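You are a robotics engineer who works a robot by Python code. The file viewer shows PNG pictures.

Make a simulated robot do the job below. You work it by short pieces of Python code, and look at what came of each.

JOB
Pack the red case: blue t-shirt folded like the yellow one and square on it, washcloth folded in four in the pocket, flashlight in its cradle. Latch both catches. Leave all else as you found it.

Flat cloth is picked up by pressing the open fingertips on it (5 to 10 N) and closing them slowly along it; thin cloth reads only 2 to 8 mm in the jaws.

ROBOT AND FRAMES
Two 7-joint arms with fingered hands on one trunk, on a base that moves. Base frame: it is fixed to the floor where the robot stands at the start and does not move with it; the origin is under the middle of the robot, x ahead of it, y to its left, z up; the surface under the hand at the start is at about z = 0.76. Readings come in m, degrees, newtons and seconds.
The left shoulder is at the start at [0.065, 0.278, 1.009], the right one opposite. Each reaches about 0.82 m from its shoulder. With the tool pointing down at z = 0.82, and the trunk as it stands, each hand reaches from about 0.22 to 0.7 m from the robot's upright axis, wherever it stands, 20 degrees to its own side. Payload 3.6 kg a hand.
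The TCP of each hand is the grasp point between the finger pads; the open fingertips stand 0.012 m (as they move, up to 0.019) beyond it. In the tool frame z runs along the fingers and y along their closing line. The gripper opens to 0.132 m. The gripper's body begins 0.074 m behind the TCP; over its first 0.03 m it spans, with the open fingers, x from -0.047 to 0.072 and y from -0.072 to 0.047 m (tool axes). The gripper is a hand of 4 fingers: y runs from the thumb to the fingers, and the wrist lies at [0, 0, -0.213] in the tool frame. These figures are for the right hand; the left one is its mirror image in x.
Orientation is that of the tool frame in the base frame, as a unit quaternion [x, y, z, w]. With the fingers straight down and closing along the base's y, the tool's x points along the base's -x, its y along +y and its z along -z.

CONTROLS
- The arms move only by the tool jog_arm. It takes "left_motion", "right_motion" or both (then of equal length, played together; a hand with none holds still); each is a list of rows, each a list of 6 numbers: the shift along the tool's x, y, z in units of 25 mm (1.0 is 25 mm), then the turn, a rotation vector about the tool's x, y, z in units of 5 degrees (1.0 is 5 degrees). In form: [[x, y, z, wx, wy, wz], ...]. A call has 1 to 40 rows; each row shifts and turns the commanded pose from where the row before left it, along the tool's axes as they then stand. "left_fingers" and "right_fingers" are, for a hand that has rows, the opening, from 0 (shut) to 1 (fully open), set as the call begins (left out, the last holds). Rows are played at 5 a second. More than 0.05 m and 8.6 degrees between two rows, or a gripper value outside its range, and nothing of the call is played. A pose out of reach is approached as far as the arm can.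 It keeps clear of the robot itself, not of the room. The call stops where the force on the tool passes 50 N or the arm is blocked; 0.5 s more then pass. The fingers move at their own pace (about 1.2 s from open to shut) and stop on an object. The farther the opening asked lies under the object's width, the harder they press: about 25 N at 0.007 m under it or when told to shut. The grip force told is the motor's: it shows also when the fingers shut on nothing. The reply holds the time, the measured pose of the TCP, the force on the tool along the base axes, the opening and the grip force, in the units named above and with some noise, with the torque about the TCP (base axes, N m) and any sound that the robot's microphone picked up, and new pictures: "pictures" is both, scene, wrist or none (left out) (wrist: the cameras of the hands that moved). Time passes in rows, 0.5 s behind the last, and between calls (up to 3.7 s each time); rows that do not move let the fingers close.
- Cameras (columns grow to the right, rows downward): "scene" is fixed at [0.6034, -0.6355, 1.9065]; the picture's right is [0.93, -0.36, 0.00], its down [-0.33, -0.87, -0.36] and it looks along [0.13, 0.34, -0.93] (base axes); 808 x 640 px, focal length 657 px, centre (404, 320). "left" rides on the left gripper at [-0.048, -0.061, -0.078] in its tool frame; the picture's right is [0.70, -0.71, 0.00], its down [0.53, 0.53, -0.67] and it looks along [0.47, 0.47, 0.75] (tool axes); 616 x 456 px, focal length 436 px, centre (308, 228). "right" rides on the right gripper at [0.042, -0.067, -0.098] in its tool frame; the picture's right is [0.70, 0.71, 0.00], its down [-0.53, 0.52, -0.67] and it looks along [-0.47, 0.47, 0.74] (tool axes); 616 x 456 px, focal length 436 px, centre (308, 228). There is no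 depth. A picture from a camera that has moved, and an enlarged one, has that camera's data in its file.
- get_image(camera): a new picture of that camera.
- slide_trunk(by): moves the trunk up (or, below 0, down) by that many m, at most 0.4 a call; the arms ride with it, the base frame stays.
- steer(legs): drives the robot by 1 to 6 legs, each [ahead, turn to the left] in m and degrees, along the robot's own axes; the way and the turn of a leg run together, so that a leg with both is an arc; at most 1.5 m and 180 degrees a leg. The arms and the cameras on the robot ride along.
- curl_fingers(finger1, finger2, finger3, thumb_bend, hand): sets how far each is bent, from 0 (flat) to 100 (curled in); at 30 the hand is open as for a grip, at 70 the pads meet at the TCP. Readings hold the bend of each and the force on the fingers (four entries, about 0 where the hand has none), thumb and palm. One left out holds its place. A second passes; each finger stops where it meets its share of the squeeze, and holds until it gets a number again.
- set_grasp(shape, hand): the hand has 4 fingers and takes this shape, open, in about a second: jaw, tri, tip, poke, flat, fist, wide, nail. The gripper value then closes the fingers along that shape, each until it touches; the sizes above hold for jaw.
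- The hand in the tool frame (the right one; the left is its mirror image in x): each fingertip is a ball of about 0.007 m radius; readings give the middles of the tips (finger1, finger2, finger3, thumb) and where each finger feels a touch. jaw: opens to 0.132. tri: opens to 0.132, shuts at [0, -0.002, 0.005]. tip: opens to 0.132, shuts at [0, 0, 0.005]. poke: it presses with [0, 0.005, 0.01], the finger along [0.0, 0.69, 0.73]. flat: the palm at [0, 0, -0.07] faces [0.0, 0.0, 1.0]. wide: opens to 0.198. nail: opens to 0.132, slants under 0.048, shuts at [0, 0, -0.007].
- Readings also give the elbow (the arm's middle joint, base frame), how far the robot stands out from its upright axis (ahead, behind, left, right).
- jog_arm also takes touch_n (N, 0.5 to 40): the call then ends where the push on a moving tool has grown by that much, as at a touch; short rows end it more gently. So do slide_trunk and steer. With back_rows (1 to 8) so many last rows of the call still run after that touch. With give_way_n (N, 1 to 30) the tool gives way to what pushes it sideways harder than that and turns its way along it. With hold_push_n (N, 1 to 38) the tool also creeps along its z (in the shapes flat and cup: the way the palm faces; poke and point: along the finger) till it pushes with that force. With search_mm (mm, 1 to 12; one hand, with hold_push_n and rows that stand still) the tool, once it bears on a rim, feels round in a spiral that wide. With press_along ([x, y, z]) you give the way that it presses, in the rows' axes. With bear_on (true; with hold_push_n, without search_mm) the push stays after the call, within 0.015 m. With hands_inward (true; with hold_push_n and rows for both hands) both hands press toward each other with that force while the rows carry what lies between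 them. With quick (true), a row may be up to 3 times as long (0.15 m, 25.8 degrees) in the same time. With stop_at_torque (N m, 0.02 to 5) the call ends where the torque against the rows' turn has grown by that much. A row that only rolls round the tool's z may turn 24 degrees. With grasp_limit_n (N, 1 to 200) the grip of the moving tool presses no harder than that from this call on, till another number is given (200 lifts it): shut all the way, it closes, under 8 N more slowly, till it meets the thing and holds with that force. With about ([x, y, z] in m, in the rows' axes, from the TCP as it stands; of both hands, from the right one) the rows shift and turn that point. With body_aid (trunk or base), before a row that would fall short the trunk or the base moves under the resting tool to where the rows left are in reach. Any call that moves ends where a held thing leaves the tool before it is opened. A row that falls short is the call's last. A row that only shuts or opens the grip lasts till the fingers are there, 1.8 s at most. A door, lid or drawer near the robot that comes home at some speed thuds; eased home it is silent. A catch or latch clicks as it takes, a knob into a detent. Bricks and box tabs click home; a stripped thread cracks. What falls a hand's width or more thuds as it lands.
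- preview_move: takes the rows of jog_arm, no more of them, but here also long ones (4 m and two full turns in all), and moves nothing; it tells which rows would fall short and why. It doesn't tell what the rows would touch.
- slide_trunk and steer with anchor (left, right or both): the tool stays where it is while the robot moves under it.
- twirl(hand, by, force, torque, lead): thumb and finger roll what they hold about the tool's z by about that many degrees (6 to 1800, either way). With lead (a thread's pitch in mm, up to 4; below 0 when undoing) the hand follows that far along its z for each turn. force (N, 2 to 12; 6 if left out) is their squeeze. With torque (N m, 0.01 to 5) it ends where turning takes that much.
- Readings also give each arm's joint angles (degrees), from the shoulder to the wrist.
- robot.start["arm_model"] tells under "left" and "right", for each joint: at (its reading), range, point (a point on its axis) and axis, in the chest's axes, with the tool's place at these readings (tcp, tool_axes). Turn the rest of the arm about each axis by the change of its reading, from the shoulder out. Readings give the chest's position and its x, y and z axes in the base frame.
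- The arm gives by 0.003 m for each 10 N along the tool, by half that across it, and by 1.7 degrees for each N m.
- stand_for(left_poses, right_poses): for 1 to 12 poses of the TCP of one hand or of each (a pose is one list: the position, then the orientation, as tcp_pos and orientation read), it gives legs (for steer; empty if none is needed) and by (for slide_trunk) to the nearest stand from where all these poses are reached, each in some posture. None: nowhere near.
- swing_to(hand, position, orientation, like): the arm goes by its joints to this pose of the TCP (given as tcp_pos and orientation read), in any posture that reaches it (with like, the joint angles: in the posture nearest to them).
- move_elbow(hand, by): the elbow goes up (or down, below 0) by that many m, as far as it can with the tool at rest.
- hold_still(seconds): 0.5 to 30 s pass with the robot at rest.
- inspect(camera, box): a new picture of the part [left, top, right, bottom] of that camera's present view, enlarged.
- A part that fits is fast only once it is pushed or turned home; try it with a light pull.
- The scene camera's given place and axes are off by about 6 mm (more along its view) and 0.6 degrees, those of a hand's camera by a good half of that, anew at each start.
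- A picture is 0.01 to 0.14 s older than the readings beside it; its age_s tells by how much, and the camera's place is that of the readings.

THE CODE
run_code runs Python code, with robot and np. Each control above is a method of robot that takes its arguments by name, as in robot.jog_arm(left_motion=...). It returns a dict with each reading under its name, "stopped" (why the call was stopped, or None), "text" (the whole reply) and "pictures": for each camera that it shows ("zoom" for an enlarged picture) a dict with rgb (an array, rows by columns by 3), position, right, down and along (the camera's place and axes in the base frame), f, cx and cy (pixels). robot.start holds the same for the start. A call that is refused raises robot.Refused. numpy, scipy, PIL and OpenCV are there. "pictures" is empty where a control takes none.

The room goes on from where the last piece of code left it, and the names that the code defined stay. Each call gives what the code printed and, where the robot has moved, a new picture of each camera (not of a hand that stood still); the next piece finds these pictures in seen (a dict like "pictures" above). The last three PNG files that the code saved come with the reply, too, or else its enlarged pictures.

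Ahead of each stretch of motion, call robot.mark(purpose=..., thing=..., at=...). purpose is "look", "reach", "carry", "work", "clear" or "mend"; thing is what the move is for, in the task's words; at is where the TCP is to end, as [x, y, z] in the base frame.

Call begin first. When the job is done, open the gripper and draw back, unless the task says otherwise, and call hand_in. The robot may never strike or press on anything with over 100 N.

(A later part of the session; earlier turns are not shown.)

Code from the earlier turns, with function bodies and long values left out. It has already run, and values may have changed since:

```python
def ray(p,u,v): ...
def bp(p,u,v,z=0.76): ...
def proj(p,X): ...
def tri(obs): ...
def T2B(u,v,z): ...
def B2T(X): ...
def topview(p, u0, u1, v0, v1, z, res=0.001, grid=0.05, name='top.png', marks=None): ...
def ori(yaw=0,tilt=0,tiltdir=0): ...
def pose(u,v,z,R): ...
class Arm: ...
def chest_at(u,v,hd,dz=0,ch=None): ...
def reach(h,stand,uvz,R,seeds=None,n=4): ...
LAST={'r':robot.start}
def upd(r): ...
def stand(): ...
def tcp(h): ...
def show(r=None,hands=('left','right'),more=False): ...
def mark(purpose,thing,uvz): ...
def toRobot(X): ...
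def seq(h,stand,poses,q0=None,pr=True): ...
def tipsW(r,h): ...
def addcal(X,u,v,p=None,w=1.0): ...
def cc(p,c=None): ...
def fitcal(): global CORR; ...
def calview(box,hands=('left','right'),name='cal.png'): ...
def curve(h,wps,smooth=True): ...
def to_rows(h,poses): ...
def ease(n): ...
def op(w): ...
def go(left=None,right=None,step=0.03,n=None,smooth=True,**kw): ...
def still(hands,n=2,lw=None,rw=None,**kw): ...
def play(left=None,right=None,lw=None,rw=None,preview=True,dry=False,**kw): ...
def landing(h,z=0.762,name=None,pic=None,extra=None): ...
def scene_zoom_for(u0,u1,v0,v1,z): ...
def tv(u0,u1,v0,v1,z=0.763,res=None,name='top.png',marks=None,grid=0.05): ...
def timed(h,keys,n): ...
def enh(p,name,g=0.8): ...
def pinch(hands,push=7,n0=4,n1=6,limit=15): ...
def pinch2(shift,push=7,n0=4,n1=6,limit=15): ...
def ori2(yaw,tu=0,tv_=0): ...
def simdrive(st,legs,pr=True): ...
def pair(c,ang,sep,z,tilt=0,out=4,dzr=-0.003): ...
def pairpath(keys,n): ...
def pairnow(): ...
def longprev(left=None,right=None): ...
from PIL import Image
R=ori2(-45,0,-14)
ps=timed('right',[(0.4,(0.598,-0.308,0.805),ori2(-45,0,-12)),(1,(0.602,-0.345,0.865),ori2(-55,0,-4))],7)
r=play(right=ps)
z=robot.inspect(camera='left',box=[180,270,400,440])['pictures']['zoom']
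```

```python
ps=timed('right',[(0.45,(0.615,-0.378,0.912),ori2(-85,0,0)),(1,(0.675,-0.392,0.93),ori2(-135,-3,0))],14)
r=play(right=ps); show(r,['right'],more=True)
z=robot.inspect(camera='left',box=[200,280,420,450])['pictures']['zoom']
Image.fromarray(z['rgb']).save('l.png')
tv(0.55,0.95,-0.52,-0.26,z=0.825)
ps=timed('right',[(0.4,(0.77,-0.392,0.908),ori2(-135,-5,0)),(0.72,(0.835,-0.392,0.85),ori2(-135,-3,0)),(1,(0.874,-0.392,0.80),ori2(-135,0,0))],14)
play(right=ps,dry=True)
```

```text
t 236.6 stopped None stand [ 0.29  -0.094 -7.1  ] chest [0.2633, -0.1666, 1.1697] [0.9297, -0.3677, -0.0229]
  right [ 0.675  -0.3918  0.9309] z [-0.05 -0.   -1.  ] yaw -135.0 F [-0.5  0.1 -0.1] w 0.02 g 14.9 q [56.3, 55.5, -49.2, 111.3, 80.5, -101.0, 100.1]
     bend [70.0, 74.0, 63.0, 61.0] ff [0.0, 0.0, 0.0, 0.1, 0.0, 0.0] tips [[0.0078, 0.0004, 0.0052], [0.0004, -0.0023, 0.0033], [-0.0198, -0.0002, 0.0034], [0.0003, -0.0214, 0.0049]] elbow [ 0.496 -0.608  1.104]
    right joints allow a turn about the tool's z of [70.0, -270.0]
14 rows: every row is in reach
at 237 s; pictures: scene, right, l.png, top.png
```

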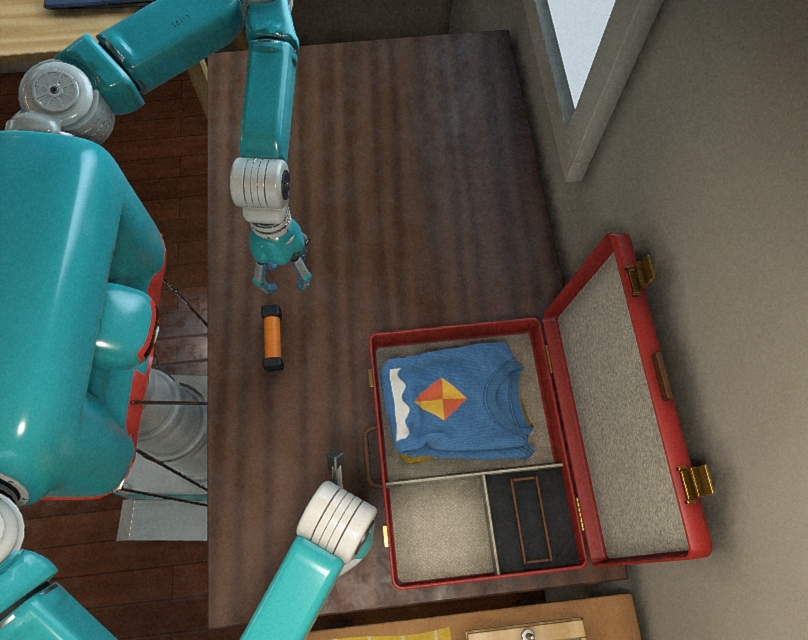

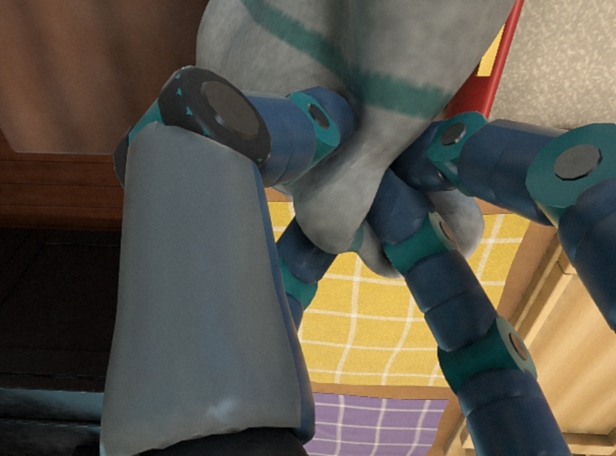

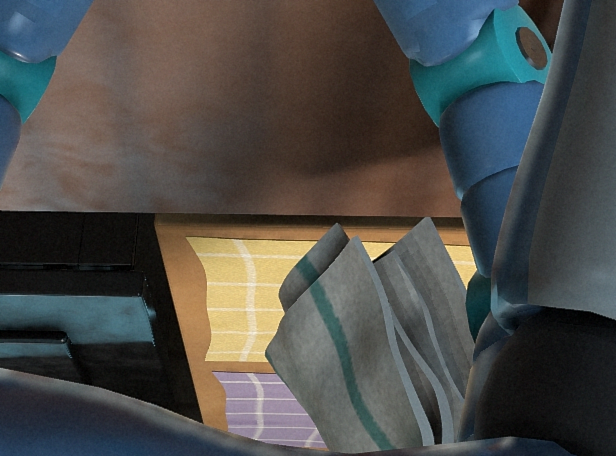

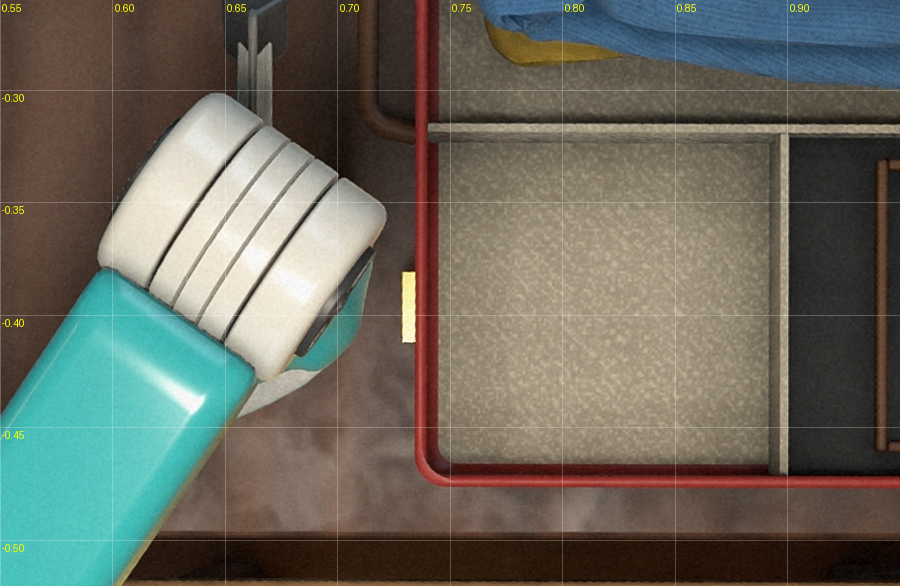

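```python
def ray(p,x,y):
    d=np.array(p['along'])+np.array(p['right'])*(x-p['cx'])/p['f']+np.array(p['down'])*(y-p['cy'])/p['f']
    o=B2T(np.array(p['position'])); return o, B2T(np.array(p['position'])+d)-o
def hit(p,x,y,ax,val):
    o,d=ray(p,x,y); return o+d*(val-o[ax])/d[ax]
for x,y,v in [(428,218,-0.35),(355,236,-0.35),(336,223,-0.37),(266,355,-0.40),(280,298,-0.40)]:
    print(hit(z,x,y,1,v).round(3))
```

```text
[ 0.675 -0.35   0.815]
[ 0.645 -0.35   0.823]
[ 0.638 -0.37   0.81 ]
[ 0.608 -0.4    0.857]
[ 0.613 -0.4    0.833]
at 237 s; pictures: none, as the robot has not moved
```

```python
mark('carry','washcloth',(0.864,-0.392,0.797))
ps=timed('right',[(0.33,(0.755,-0.392,0.912),ori2(-135,-5,0)),(0.72,(0.833,-0.392,0.853),ori2(-135,-5,0)),(1,(0.864,-0.392,0.799),ori2(-135,-4,0))],15)
r=play(right=ps); show(r,['right'],more=True)
tv(0.68,0.98,-0.52,-0.26,z=0.772)
```

```text
t 240.8 stopped None stand [ 0.29  -0.094 -7.1  ] chest [0.263, -0.1668, 1.1697] [0.9297, -0.3677, -0.0227]
  right [ 0.8633 -0.3916  0.7992] z [-0.07  0.   -1.  ] yaw -135.0 F [-0.5 -0.2  0.5] w 0.02 g 14.8 q [72.2, 15.0, -57.0, 17.7, 70.2, -80.9, 52.2]
     bend [70.0, 74.0, 63.0, 61.0] ff [0.0, 0.0, 0.1, 0.0, 0.0, 0.0] tips [[0.0078, 0.0004, 0.0052], [0.0004, -0.0023, 0.0033], [-0.0198, -0.0002, 0.0034], [0.0003, -0.0214, 0.0049]] elbow [ 0.599 -0.401  1.09 ]
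    right joints allow a turn about the tool's z of [120.0, -220.0]
at 241 s; pictures: scene, right, top.png
```

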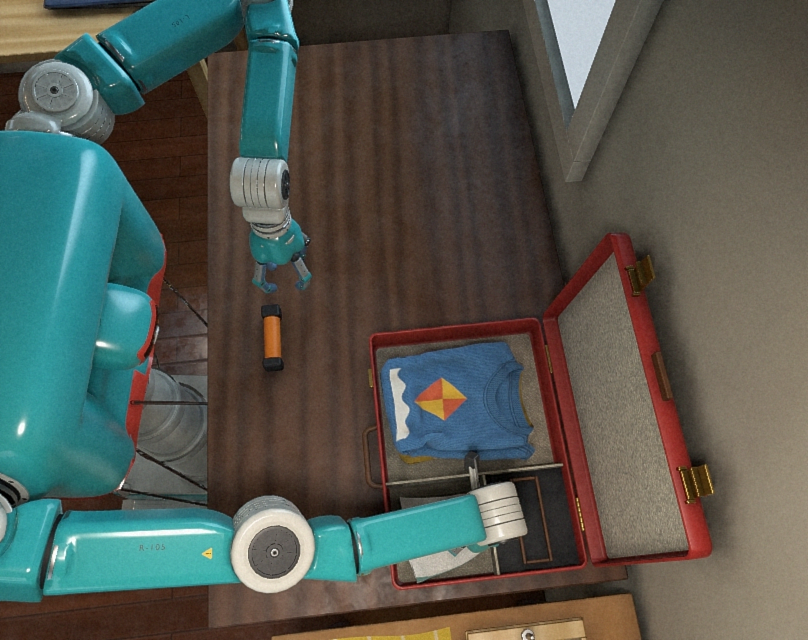

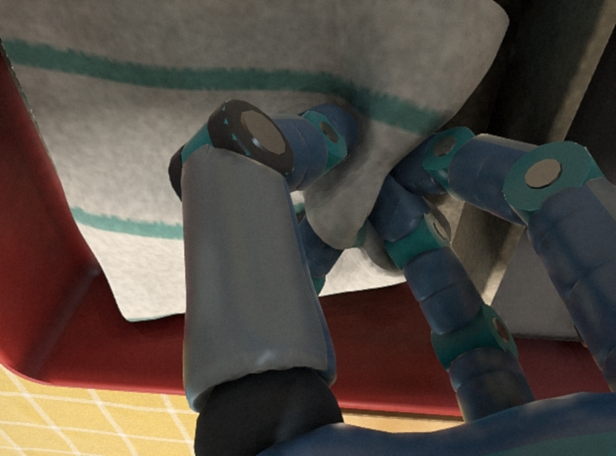

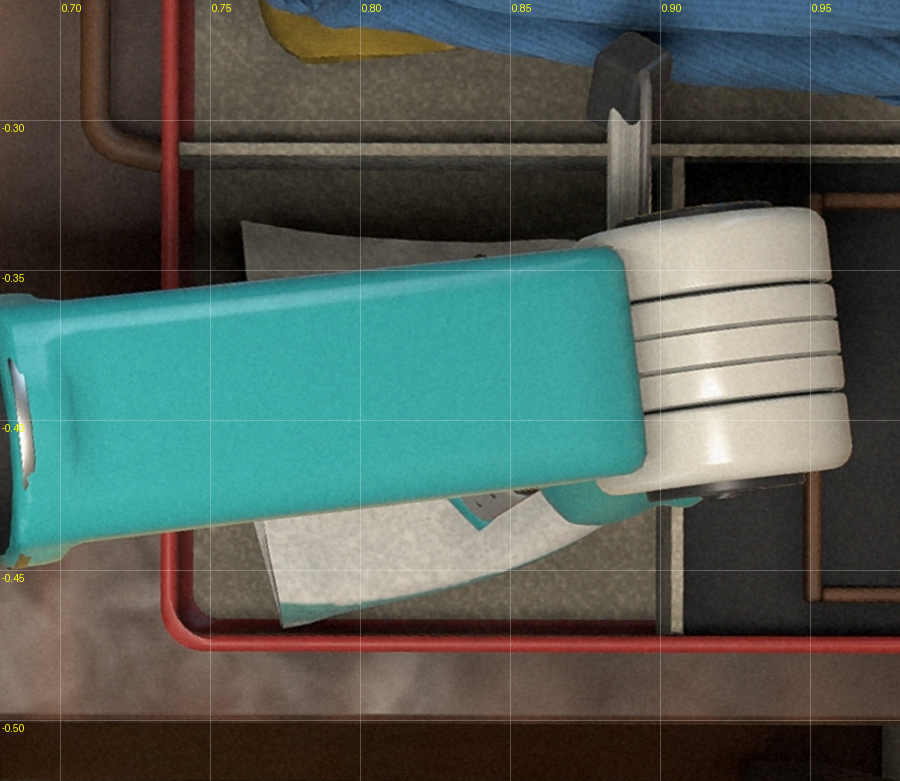

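```python
mark('clear','washcloth',(0.72,-0.30,0.93))
R=ori2(-135,-4,0)
r=play(right=[(np.array([0.860,-0.390,0.793]),R)]); show(r,['right'])
ps=[(np.array(p),R) for p in [(0.8595,-0.390,0.793),(0.858,-0.390,0.795),(0.857,-0.390,0.805),(0.855,-0.390,0.825),(0.85,-0.39,0.85)]]
ps+=[(np.array(p),ori2(y,0,0)) for p,y in [((0.838,-0.386,0.878),-131),((0.815,-0.376,0.90),-124),((0.785,-0.36,0.916),-116),((0.755,-0.34,0.926),-108),((0.73,-0.318,0.93),-100),((0.715,-0.302,0.931),-92),((0.71,-0.296,0.931),-86)]]
r=play(right=ps,rw=0.046); show(r,['right'])
tv(0.68,1.08,-0.52,-0.26,z=0.772)
```

```text
t 241.4 stopped None stand [ 0.29  -0.094 -7.1  ] chest [0.2632, -0.1662, 1.1697] [0.9297, -0.3677, -0.0227]
  right [ 0.8611 -0.3902  0.7931] z [-0.07  0.   -1.  ] yaw -135.3 F [ 0.5 -0.9  2.8] w 0.02 g 14.7 q [70.3, 16.9, -57.3, 23.1, 69.6, -80.8, 55.3]
    right joints allow a turn about the tool's z of [110.0, -230.0]
t 244.2 stopped None stand [ 0.29  -0.094 -7.1  ] chest [0.2631, -0.1665, 1.1702] [0.9297, -0.3676, -0.0225]
  right [ 0.7084 -0.2957  0.9305] z [ 0.   -0.01 -1.  ] yaw -85.7 F [-0.3 -0.2 -0.1] w 0.047 g 0.1 q [66.7, 41.6, -58.3, 104.0, 77.2, -98.5, 60.2]
    right joints allow a turn about the tool's z of [110.0, -230.0]
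at 244 s; pictures: scene, right, top.png
```

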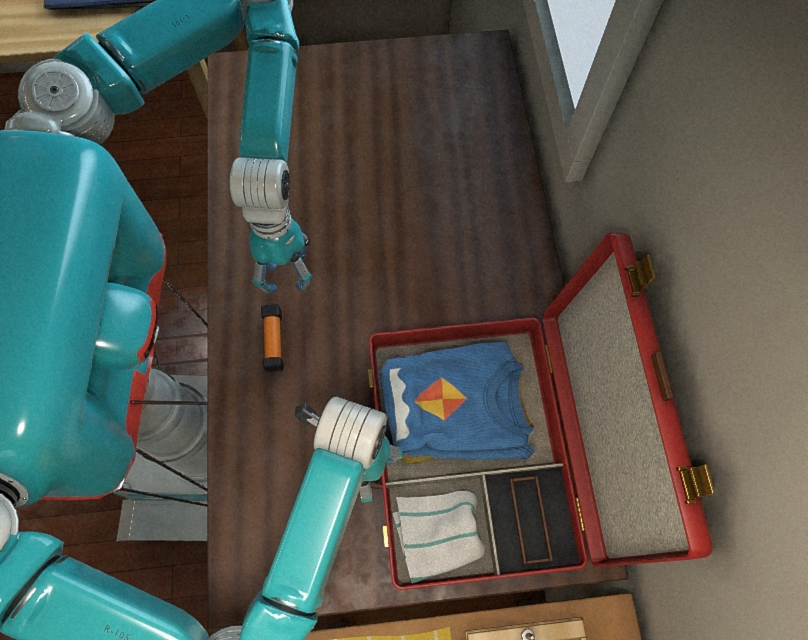

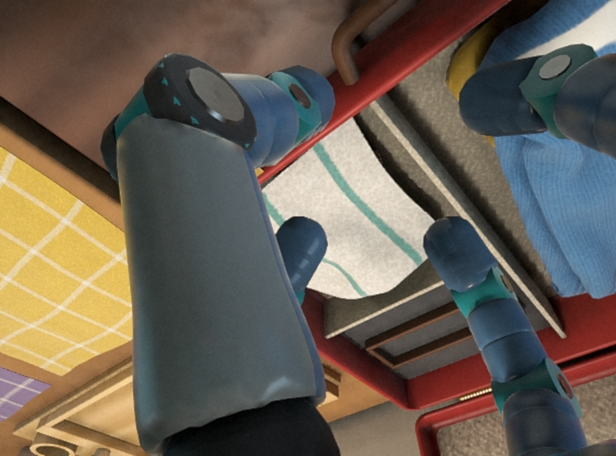

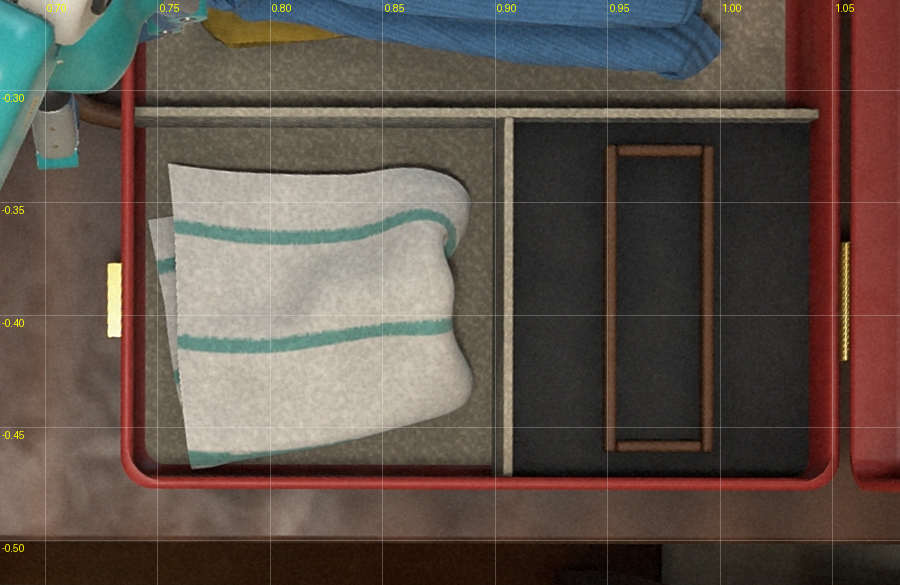

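```python
zs=robot.inspect(camera='scene',box=[385,475,505,590])['pictures']['zoom']; Image.fromarray(zs['rgb']).save('a.png')
zr=robot.inspect(camera='right',box=[240,90,500,330])['pictures']['zoom']; Image.fromarray(zr['rgb']).save('b.png')
```

```text
at 244 s; pictures: a.png, b.png
```

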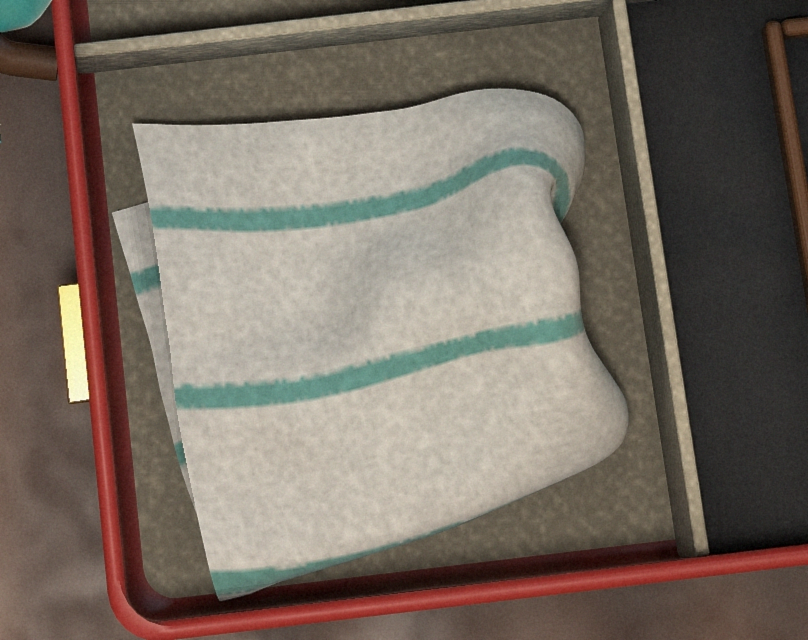

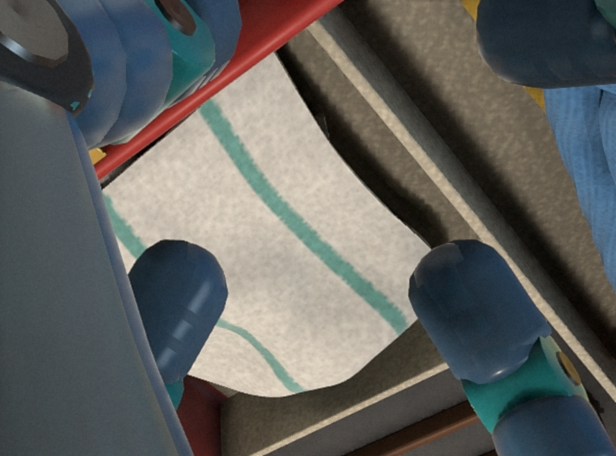

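```python
def ray(p,u,v):
    d=np.array(p['along'])+np.array(p['right'])*(u-p['cx'])/p['f']+np.array(p['down'])*(v-p['cy'])/p['f']
    return d/np.linalg.norm(d)
def rayT(p,x,y):
    o=B2T(np.array(p['position'])); return o, B2T(np.array(p['position'])+ray(p,x,y))-o
def hit(p,x,y,ax,val):
    o,d=rayT(p,x,y); return o+d*(val-o[ax])/d[ax]
S=cc(zs)
# check on divider junction and cloth corner
for nm,a,b in [('cloth corner +v,-u',(133,124),(273,54))]:
    X,e=tri([(S,*a),(zr,*b)]); print(nm,B2T(X).round(4),np.round(e,4))
# stripes: for points along the scene-view stripe, find z at which they project onto the stripe in the right view
def green(p):
    a=p['rgb'].astype(float); return (a[...,1]-a[...,0])>22
from scipy import ndimage as ni
G=green(zr); dist=ni.distance_transform_edt(~G)-ni.distance_transform_edt(G)
for nm,pts in [('s1',[(170,217),(250,219),(330,213),(400,203),(450,185),(490,165),(520,157),(548,165)]),('s2',[(200,397),(280,392),(360,373),(440,352),(500,338),(560,327)])]:
    for x,y in pts:
        best=[]
        for zz in np.arange(0.76,0.825,0.001):
            X=hit(S,x,y,2,zz); q=proj(zr,T2B(*X)); 
            if 0<=q[0]<616 and 0<=q[1]<456: best.append((dist[int(q[1]),int(q[0])],zz,X))
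        b=min(best,key=lambda t:t[0]); print(nm,x,y,round(b[0],1),b[2].round(3))
```

```text
cloth corner +v,-u [ 0.7554 -0.3326  0.7783] [0.0011 0.0011]
s1 170 217 -7.6 [ 0.763 -0.361  0.777]
s1 250 219 -7.2 [ 0.786 -0.365  0.78 ]
s1 330 213 -6.4 [ 0.81  -0.366  0.782]
s1 400 203 -6.4 [ 0.831 -0.365  0.783]
s1 450 185 -7.1 [ 0.846 -0.362  0.789]
s1 490 165 -7.1 [ 0.858 -0.359  0.796]
s1 520 157 -7.0 [ 0.866 -0.358  0.799]
s1 548 165 -4.5 [ 0.875 -0.36   0.793]
s2 200 397 -2.8 [ 0.766 -0.413  0.781]
s2 280 392 6.0 [ 0.789 -0.414  0.781]
s2 360 373 -1.0 [ 0.813 -0.411  0.773]
s2 440 352 -2.2 [ 0.836 -0.409  0.795]
s2 500 338 -2.2 [ 0.853 -0.407  0.799]
s2 560 327 1.0 [ 0.87  -0.406  0.803]
at 244 s; pictures: none, as the robot has not moved
```

```python
mark('work','washcloth',(0.856,-0.402,0.792))
R=ori2(-45,2,0)
ps=timed('right',[(0.45,(0.815,-0.355,0.885),ori2(-55,2,0)),(0.72,(0.853,-0.378,0.83),R),(0.86,(0.856,-0.386,0.811),R),(1,(0.856,-0.399,0.799),R)],14)
r=play(right=ps,rw=0.03); show(r,['right'])
Image.fromarray(robot.get_image(camera='right')['pictures']['right']['rgb']).save('r0.png')
r=play(right=[(np.array([0.856,-0.401,0.795]),R),(np.array([0.856,-0.402,0.791]),R),(np.array([0.856,-0.402,0.787]),R)],touch_n=2.5); show(r,['right'],more=True)
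tv(0.68,0.98,-0.52,-0.26,z=0.775)
```

```text
t 247.3 stopped None stand [ 0.29  -0.094 -7.1  ] chest [0.2631, -0.1664, 1.1702] [0.9297, -0.3676, -0.0225]
  right [ 0.856  -0.3987  0.7976] z [ 0.03  0.01 -1.  ] yaw -45.0 F [-0.4  0.9  1.5] w 0.0308 g 0.1 q [66.1, 28.5, -63.4, 46.2, 73.0, -77.0, -23.4]
    right joints allow a turn about the tool's z of [200.0, -150.0]
t 248.5 stopped stopped in row 3 (right hand): the force on the tool changed by as much as was asked; the commanded pose now lies on the row's line, as far along as the tool got stand [ 0.29  -0.094 -7.1  ] chest [0.2628, -0.1661, 1.1702] [0.9297, -0.3677, -0.0221]
  right [ 0.8564 -0.4022  0.7942] z [ 0.03 -0.   -1.  ] yaw -45.0 F [-0.2  2.   3.3] w 0.0288 g 0.1 q [65.7, 28.5, -63.5, 46.0, 72.2, -76.4, -23.4]
     bend [61.0, 61.0, 61.0, 61.0] ff [0.0, 0.0, 0.0, 0.0, 0.0, 0.0] tips [[0.0218, -0.0003, 0.0047], [-0.0003, 0.0217, 0.0057], [-0.0223, -0.0002, 0.0048], [-0.0002, -0.0213, 0.0048]] elbow [ 0.577 -0.478  1.075]
    right joints allow a turn about the tool's z of [200.0, -150.0]
    stopped in row 3 (right hand) the force on the tool changed by as much as was asked; the commanded pose now lies on the row's line, as far along as the tool got
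at 249 s; pictures: scene, right, r0.png, top.png
```

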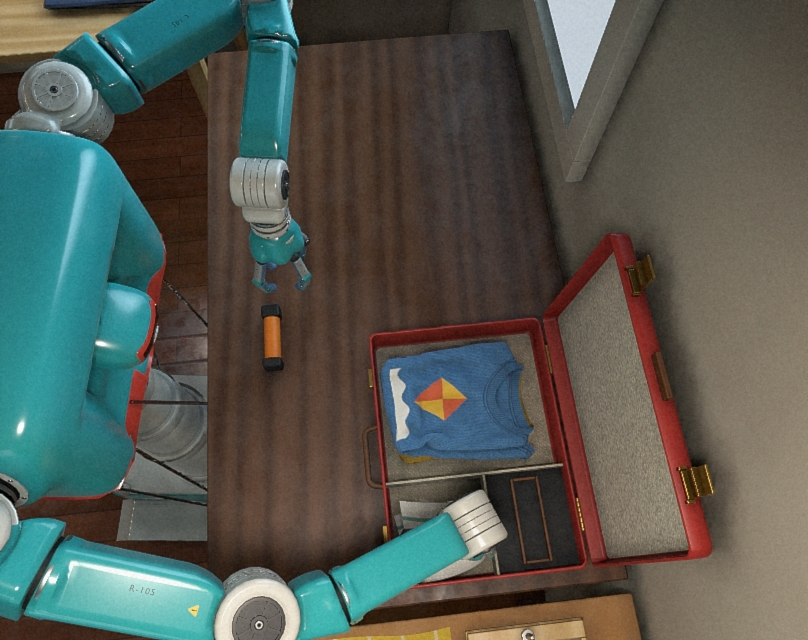

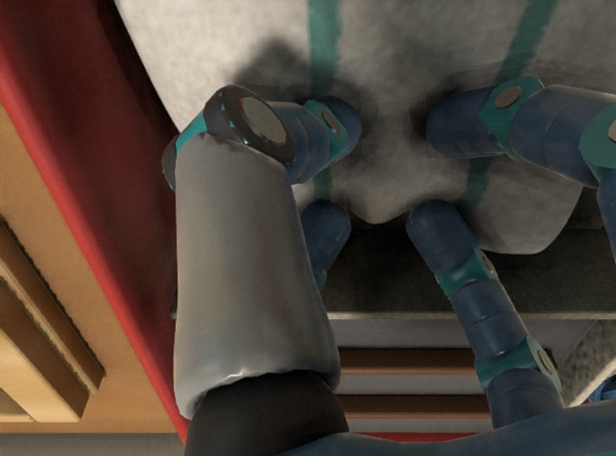

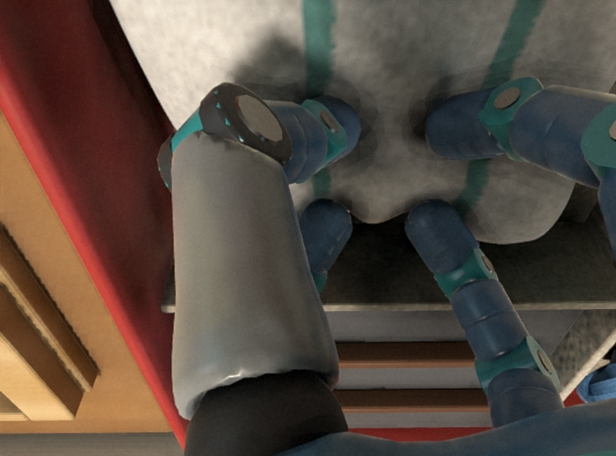

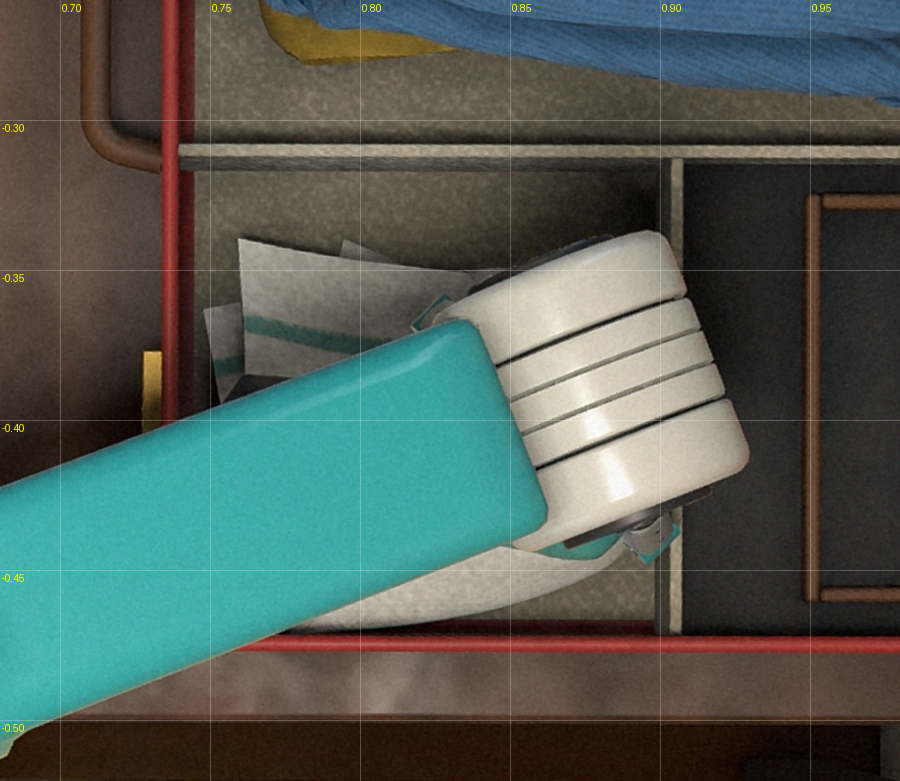

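```python
R=ori2(-45,2,0)
ps=[(np.array(p),R) for p in [(0.853,-0.398,0.7935),(0.849,-0.392,0.7935),(0.846,-0.388,0.7935),(0.845,-0.387,0.796),(0.844,-0.387,0.81),(0.84,-0.386,0.835),(0.83,-0.382,0.862),(0.81,-0.372,0.885),(0.78,-0.355,0.902),(0.75,-0.335,0.912),(0.725,-0.315,0.917),(0.715,-0.306,0.918)]]
r=play(right=ps,rw=0.064); show(r,['right'])
zs=robot.inspect(camera='scene',box=[385,475,505,590])['pictures']['zoom']; Image.fromarray(zs['rgb']).save('a.png')
zr=robot.get_image(camera='right')['pictures']['right']
tv(0.68,0.98,-0.52,-0.26,z=0.778)
```

```text
t 251.4 stopped None stand [ 0.29  -0.094 -7.1  ] chest [0.2632, -0.1666, 1.1695] [0.9297, -0.3677, -0.0228]
  right [ 0.7141 -0.3069  0.9158] z [ 0.04 -0.   -1.  ] yaw -45.2 F [-0.  -0.2 -0.2] w 0.0636 g 0.1 q [65.6, 43.7, -60.0, 104.7, 75.0, -94.9, 18.4]
    right joints allow a turn about the tool's z of [160.0, -190.0]
at 251 s; pictures: scene, right, a.png, top.png
```

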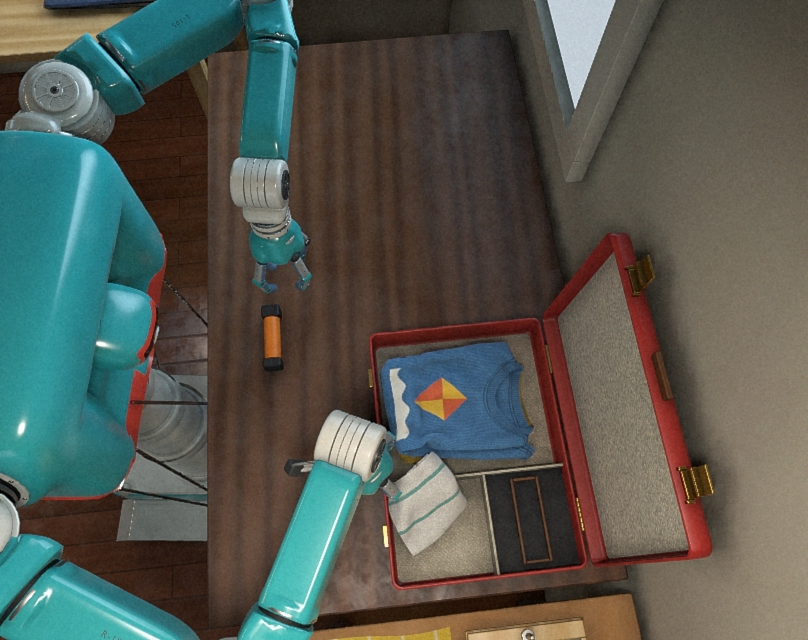

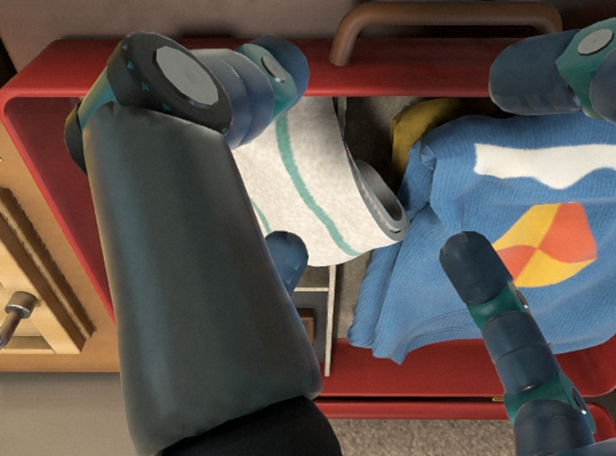

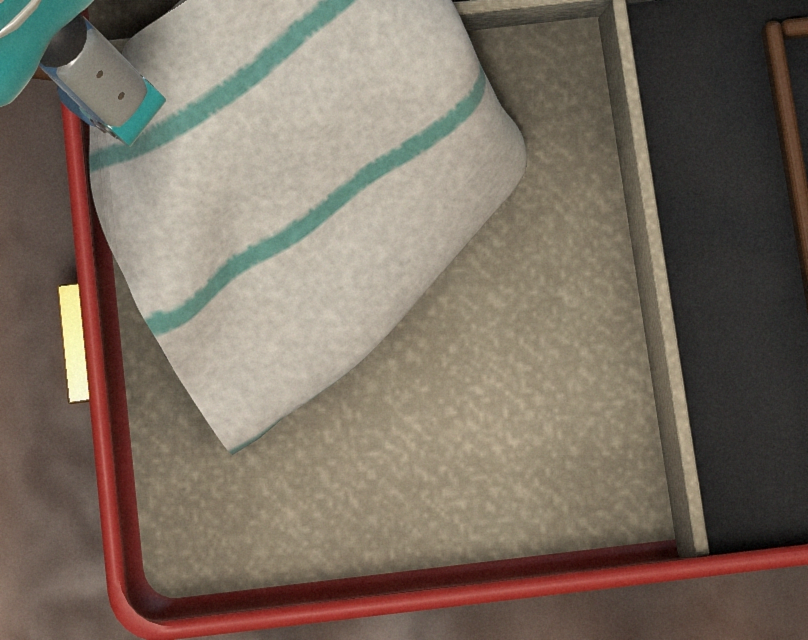

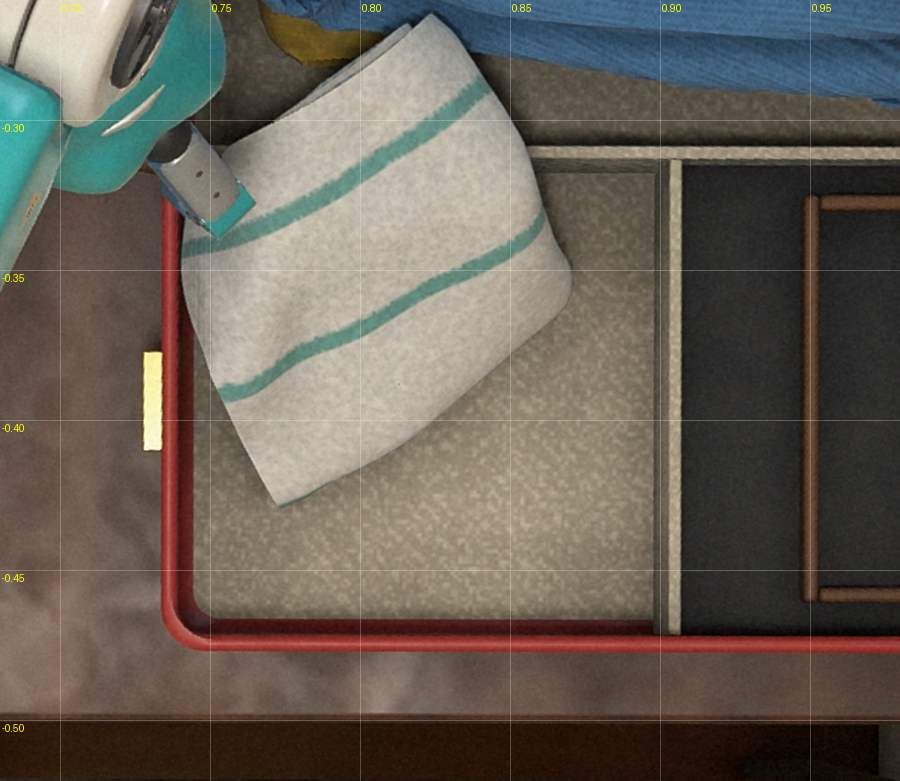

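```python
zs=robot.inspect(camera='scene',box=[370,440,500,570])['pictures']['zoom']; Image.fromarray(zs['rgb']).save('a.png')
zr=robot.inspect(camera='right',box=[210,70,470,290])['pictures']['zoom']; Image.fromarray(zr['rgb']).save('b.png')
pl=robot.get_image(camera='left')['pictures']['left']; Image.fromarray(pl['rgb']).save('l.png')
print(zs['rgb'].shape,zr['rgb'].shape)
```

```text
(640, 808, 3) (456, 616, 3)
at 251 s; pictures: a.png, b.png, l.png
```

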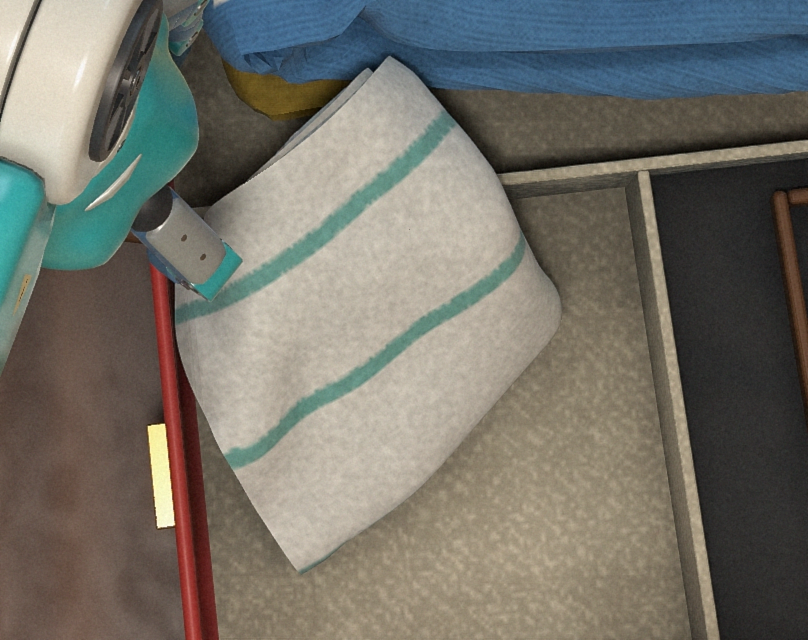

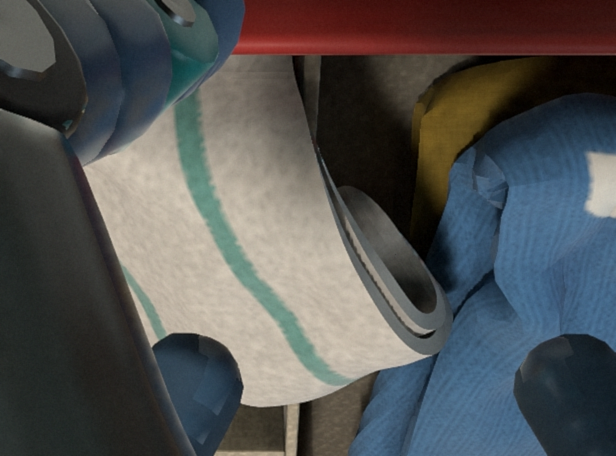

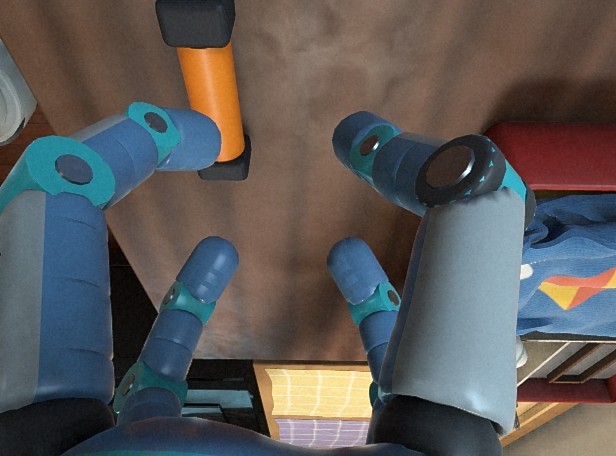

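```python
S=cc(zs)
for nm,a,b in [('fold corner +v (top)',(388,58),(436,352)),('s1 at fold',(450,122),(345,381)),('fold/divider',(500,178),(290,403))]:
    X,e=tri([(S,*a),(zr,*b)]); print(nm,B2T(X).round(4),np.round(e,4))
G=green(zr); dist=ni.distance_transform_edt(~G)-ni.distance_transform_edt(G)
for nm,pts in [('s1',[(225,295),(260,277),(300,250),(340,220),(380,187),(410,162),(435,135)]),('s2',[(340,385),(380,358),(420,328)])]:
    for x,y in pts:
        best=[]
        for zz in np.arange(0.77,0.85,0.001):
            X=hit(S,x,y,2,zz); q=proj(zr,T2B(*X)); 
            if 0<=q[0]<616 and 0<=q[1]<456: best.append((dist[int(q[1]),int(q[0])],zz,X))
        b=min(best,key=lambda t:t[0]); print(nm,x,y,round(b[0],1),b[2].round(3))
for nm,a,zz in [('corner -v fold',(558,312),0.785),('s2 at fold',(522,250),0.805),('free corner -v',(302,572),0.778)]:
    print(nm,hit(S,*a,2,zz).round(3))
for zz in (0.78,0.79,0.80): print('bottom pair bend',hit(zr,345,188,2,zz).round(3))
print(robot.start['arm_model']['right']['range'])
```

```text
fold corner +v (top) [ 0.8199 -0.2752  0.8274] [0.0016 0.0016]
s1 at fold [ 0.8379 -0.2978  0.8217] [0.0019 0.0019]
fold/divider [ 0.8522 -0.3151  0.8172] [0.0001 0.0001]
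s1 225 295 -10.0 [ 0.758 -0.342  0.813]
s1 260 277 -10.0 [ 0.77  -0.339  0.823]
s1 300 250 -7.3 [ 0.783 -0.332  0.828]
s1 340 220 -7.1 [ 0.797 -0.324  0.828]
s1 380 187 -7.2 [ 0.812 -0.315  0.829]
s1 410 162 -6.4 [ 0.822 -0.309  0.831]
s1 435 135 4.5 [ 0.832 -0.3    0.827]
s2 340 385 65.9 [ 0.792 -0.375  0.818]
s2 380 358 21.8 [ 0.806 -0.367  0.809]
s2 420 328 -1.0 [ 0.821 -0.359  0.804]
corner -v fold [ 0.869 -0.357  0.785]
s2 at fold [ 0.857 -0.338  0.805]
free corner -v [ 0.774 -0.429  0.778]
bottom pair bend [ 0.8   -0.299  0.78 ]
bottom pair bend [ 0.793 -0.3    0.79 ]
bottom pair bend [ 0.785 -0.302  0.8  ]
[[-66.0, 170.0], [-23.0, 147.0], [-147.0, 147.0], [2.0, 144.0], [-164.0, 164.0], [-115.0, 115.0], [-172.0, 172.0]]
at 251 s; pictures: none, as the robot has not moved
```

```python
mark('mend','washcloth',(0.853,-0.431,0.793))
R=ori2(-30,2,-2)
ps=timed('right',[(0.5,(0.805,-0.348,0.875),ori2(-35,2,0)),(0.8,(0.827,-0.361,0.828),R),(1,(0.829,-0.365,0.808),R)],10)
r=play(right=ps,rw=0.018); show(r,['right'],more=True)
Image.fromarray(robot.get_image(camera='right')['pictures']['right']['rgb']).save('r0.png')
r=play(right=[(np.array([0.8295,-0.366,z_]),R) for z_ in (0.803,0.798,0.794,0.790,0.787)],touch_n=2.5); show(r,['right'],more=True)
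tv(0.68,0.98,-0.52,-0.24,z=0.79)
```

```text
t 253.7 stopped None stand [ 0.29  -0.094 -7.1  ] chest [0.2632, -0.1666, 1.1695] [0.9297, -0.3677, -0.0228]
  right [ 0.8292 -0.3637  0.8079] z [ 0.03 -0.03 -1.  ] yaw -30.0 F [-0.1  0.1  0.3] w 0.017 g 0.1 q [65.1, 31.3, -65.3, 61.8, 69.8, -80.6, -25.5]
     bend [65.0, 65.0, 65.0, 65.0] ff [0.0, 0.0, 0.0, 0.0, 0.0, 0.0] tips [[0.0164, 0.0, 0.005], [0.0002, 0.0145, 0.0048], [-0.0143, 0.0, 0.0044], [0.0, -0.0147, 0.0059]] elbow [ 0.572 -0.493  1.076]
    right joints allow a turn about the tool's z of [240.0, -140.0]
t 255.5 stopped stopped in row 5 (right hand): the force on the tool changed by as much as was asked; the commanded pose now lies on the row's line, as far along as the tool got stand [ 0.29  -0.094 -7.1  ] chest [0.263, -0.1664, 1.1695] [0.9297, -0.3677, -0.0226]
  right [ 0.8291 -0.3666  0.7907] z [ 0.04 -0.04 -1.  ] yaw -30.0 F [ 0.2 -0.1  1.9] w 0.0172 g 0.0 q [63.9, 30.3, -65.9, 60.0, 68.4, -78.6, -26.1]
     bend [65.0, 65.0, 65.0, 65.0] ff [0.1, 0.0, 0.0, 0.0, 0.0, 0.0] tips [[0.0164, 0.0, 0.005], [0.0002, 0.0145, 0.0048], [-0.0143, 0.0, 0.0044], [0.0, -0.0147, 0.0059]] elbow [ 0.57  -0.489  1.068]
    right joints allow a turn about the tool's z of [240.0, -140.0]
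    stopped in row 5 (right hand) the force on the tool changed by as much as was asked; the commanded pose now lies on the row's line, as far along as the tool got
at 256 s; pictures: scene, right, r0.png, top.png
```

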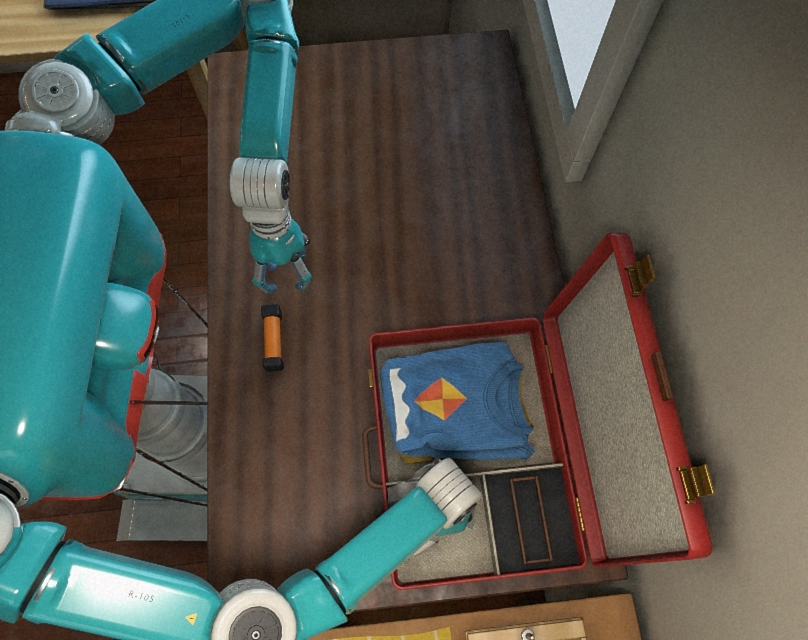

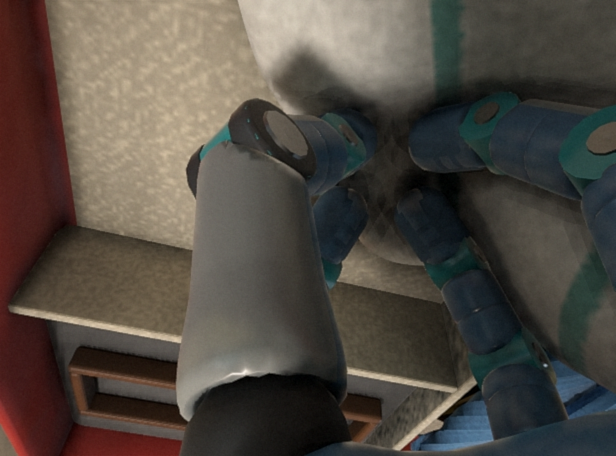

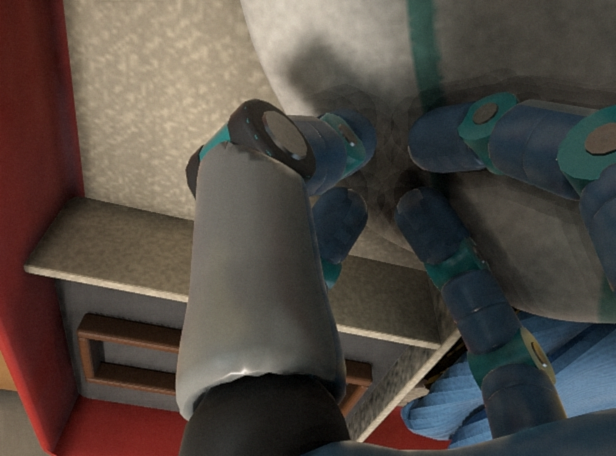

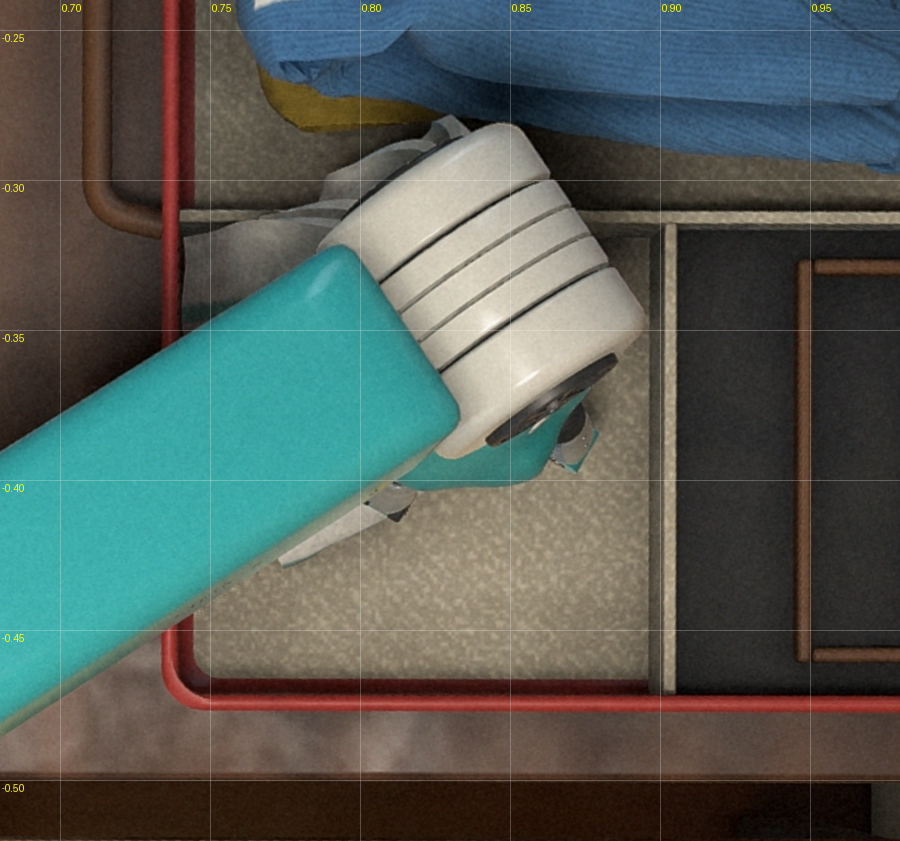

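```python
p0,_=tcp('right'); z0=p0[2]
ps=timed('right',[(0.5,(0.847,-0.396,z0+0.001),ori2(-45,2,-8)),(1,(0.853,-0.430,z0+0.002),ori2(-60,2,-15))],10)
r=play(right=ps,hold_push_n=3); show(r,['right'],more=True)
tv(0.68,0.98,-0.52,-0.24,z=0.78)
```

```text
t 257.9 stopped None stand [ 0.29  -0.094 -7.1  ] chest [0.2632, -0.1666, 1.1695] [0.9297, -0.3677, -0.0228]
  right [ 0.8541 -0.4306  0.7877] z [ 0.04 -0.26 -0.97] yaw -60.5 F [-0.2  0.1  0.4] w 0.0174 g 0.1 q [66.3, 26.1, -67.3, 46.0, 60.0, -80.6, -2.9]
     bend [64.0, 65.0, 65.0, 65.0] ff [0.1, 0.1, 0.1, 0.0, 0.0, 0.1] tips [[0.0164, 0.0, 0.005], [0.0002, 0.0145, 0.0048], [-0.0143, 0.0, 0.0044], [0.0, -0.0147, 0.0059]] elbow [ 0.58  -0.465  1.072]
    right joints allow a turn about the tool's z of [180.0, -170.0]
at 258 s; pictures: scene, right, top.png
```

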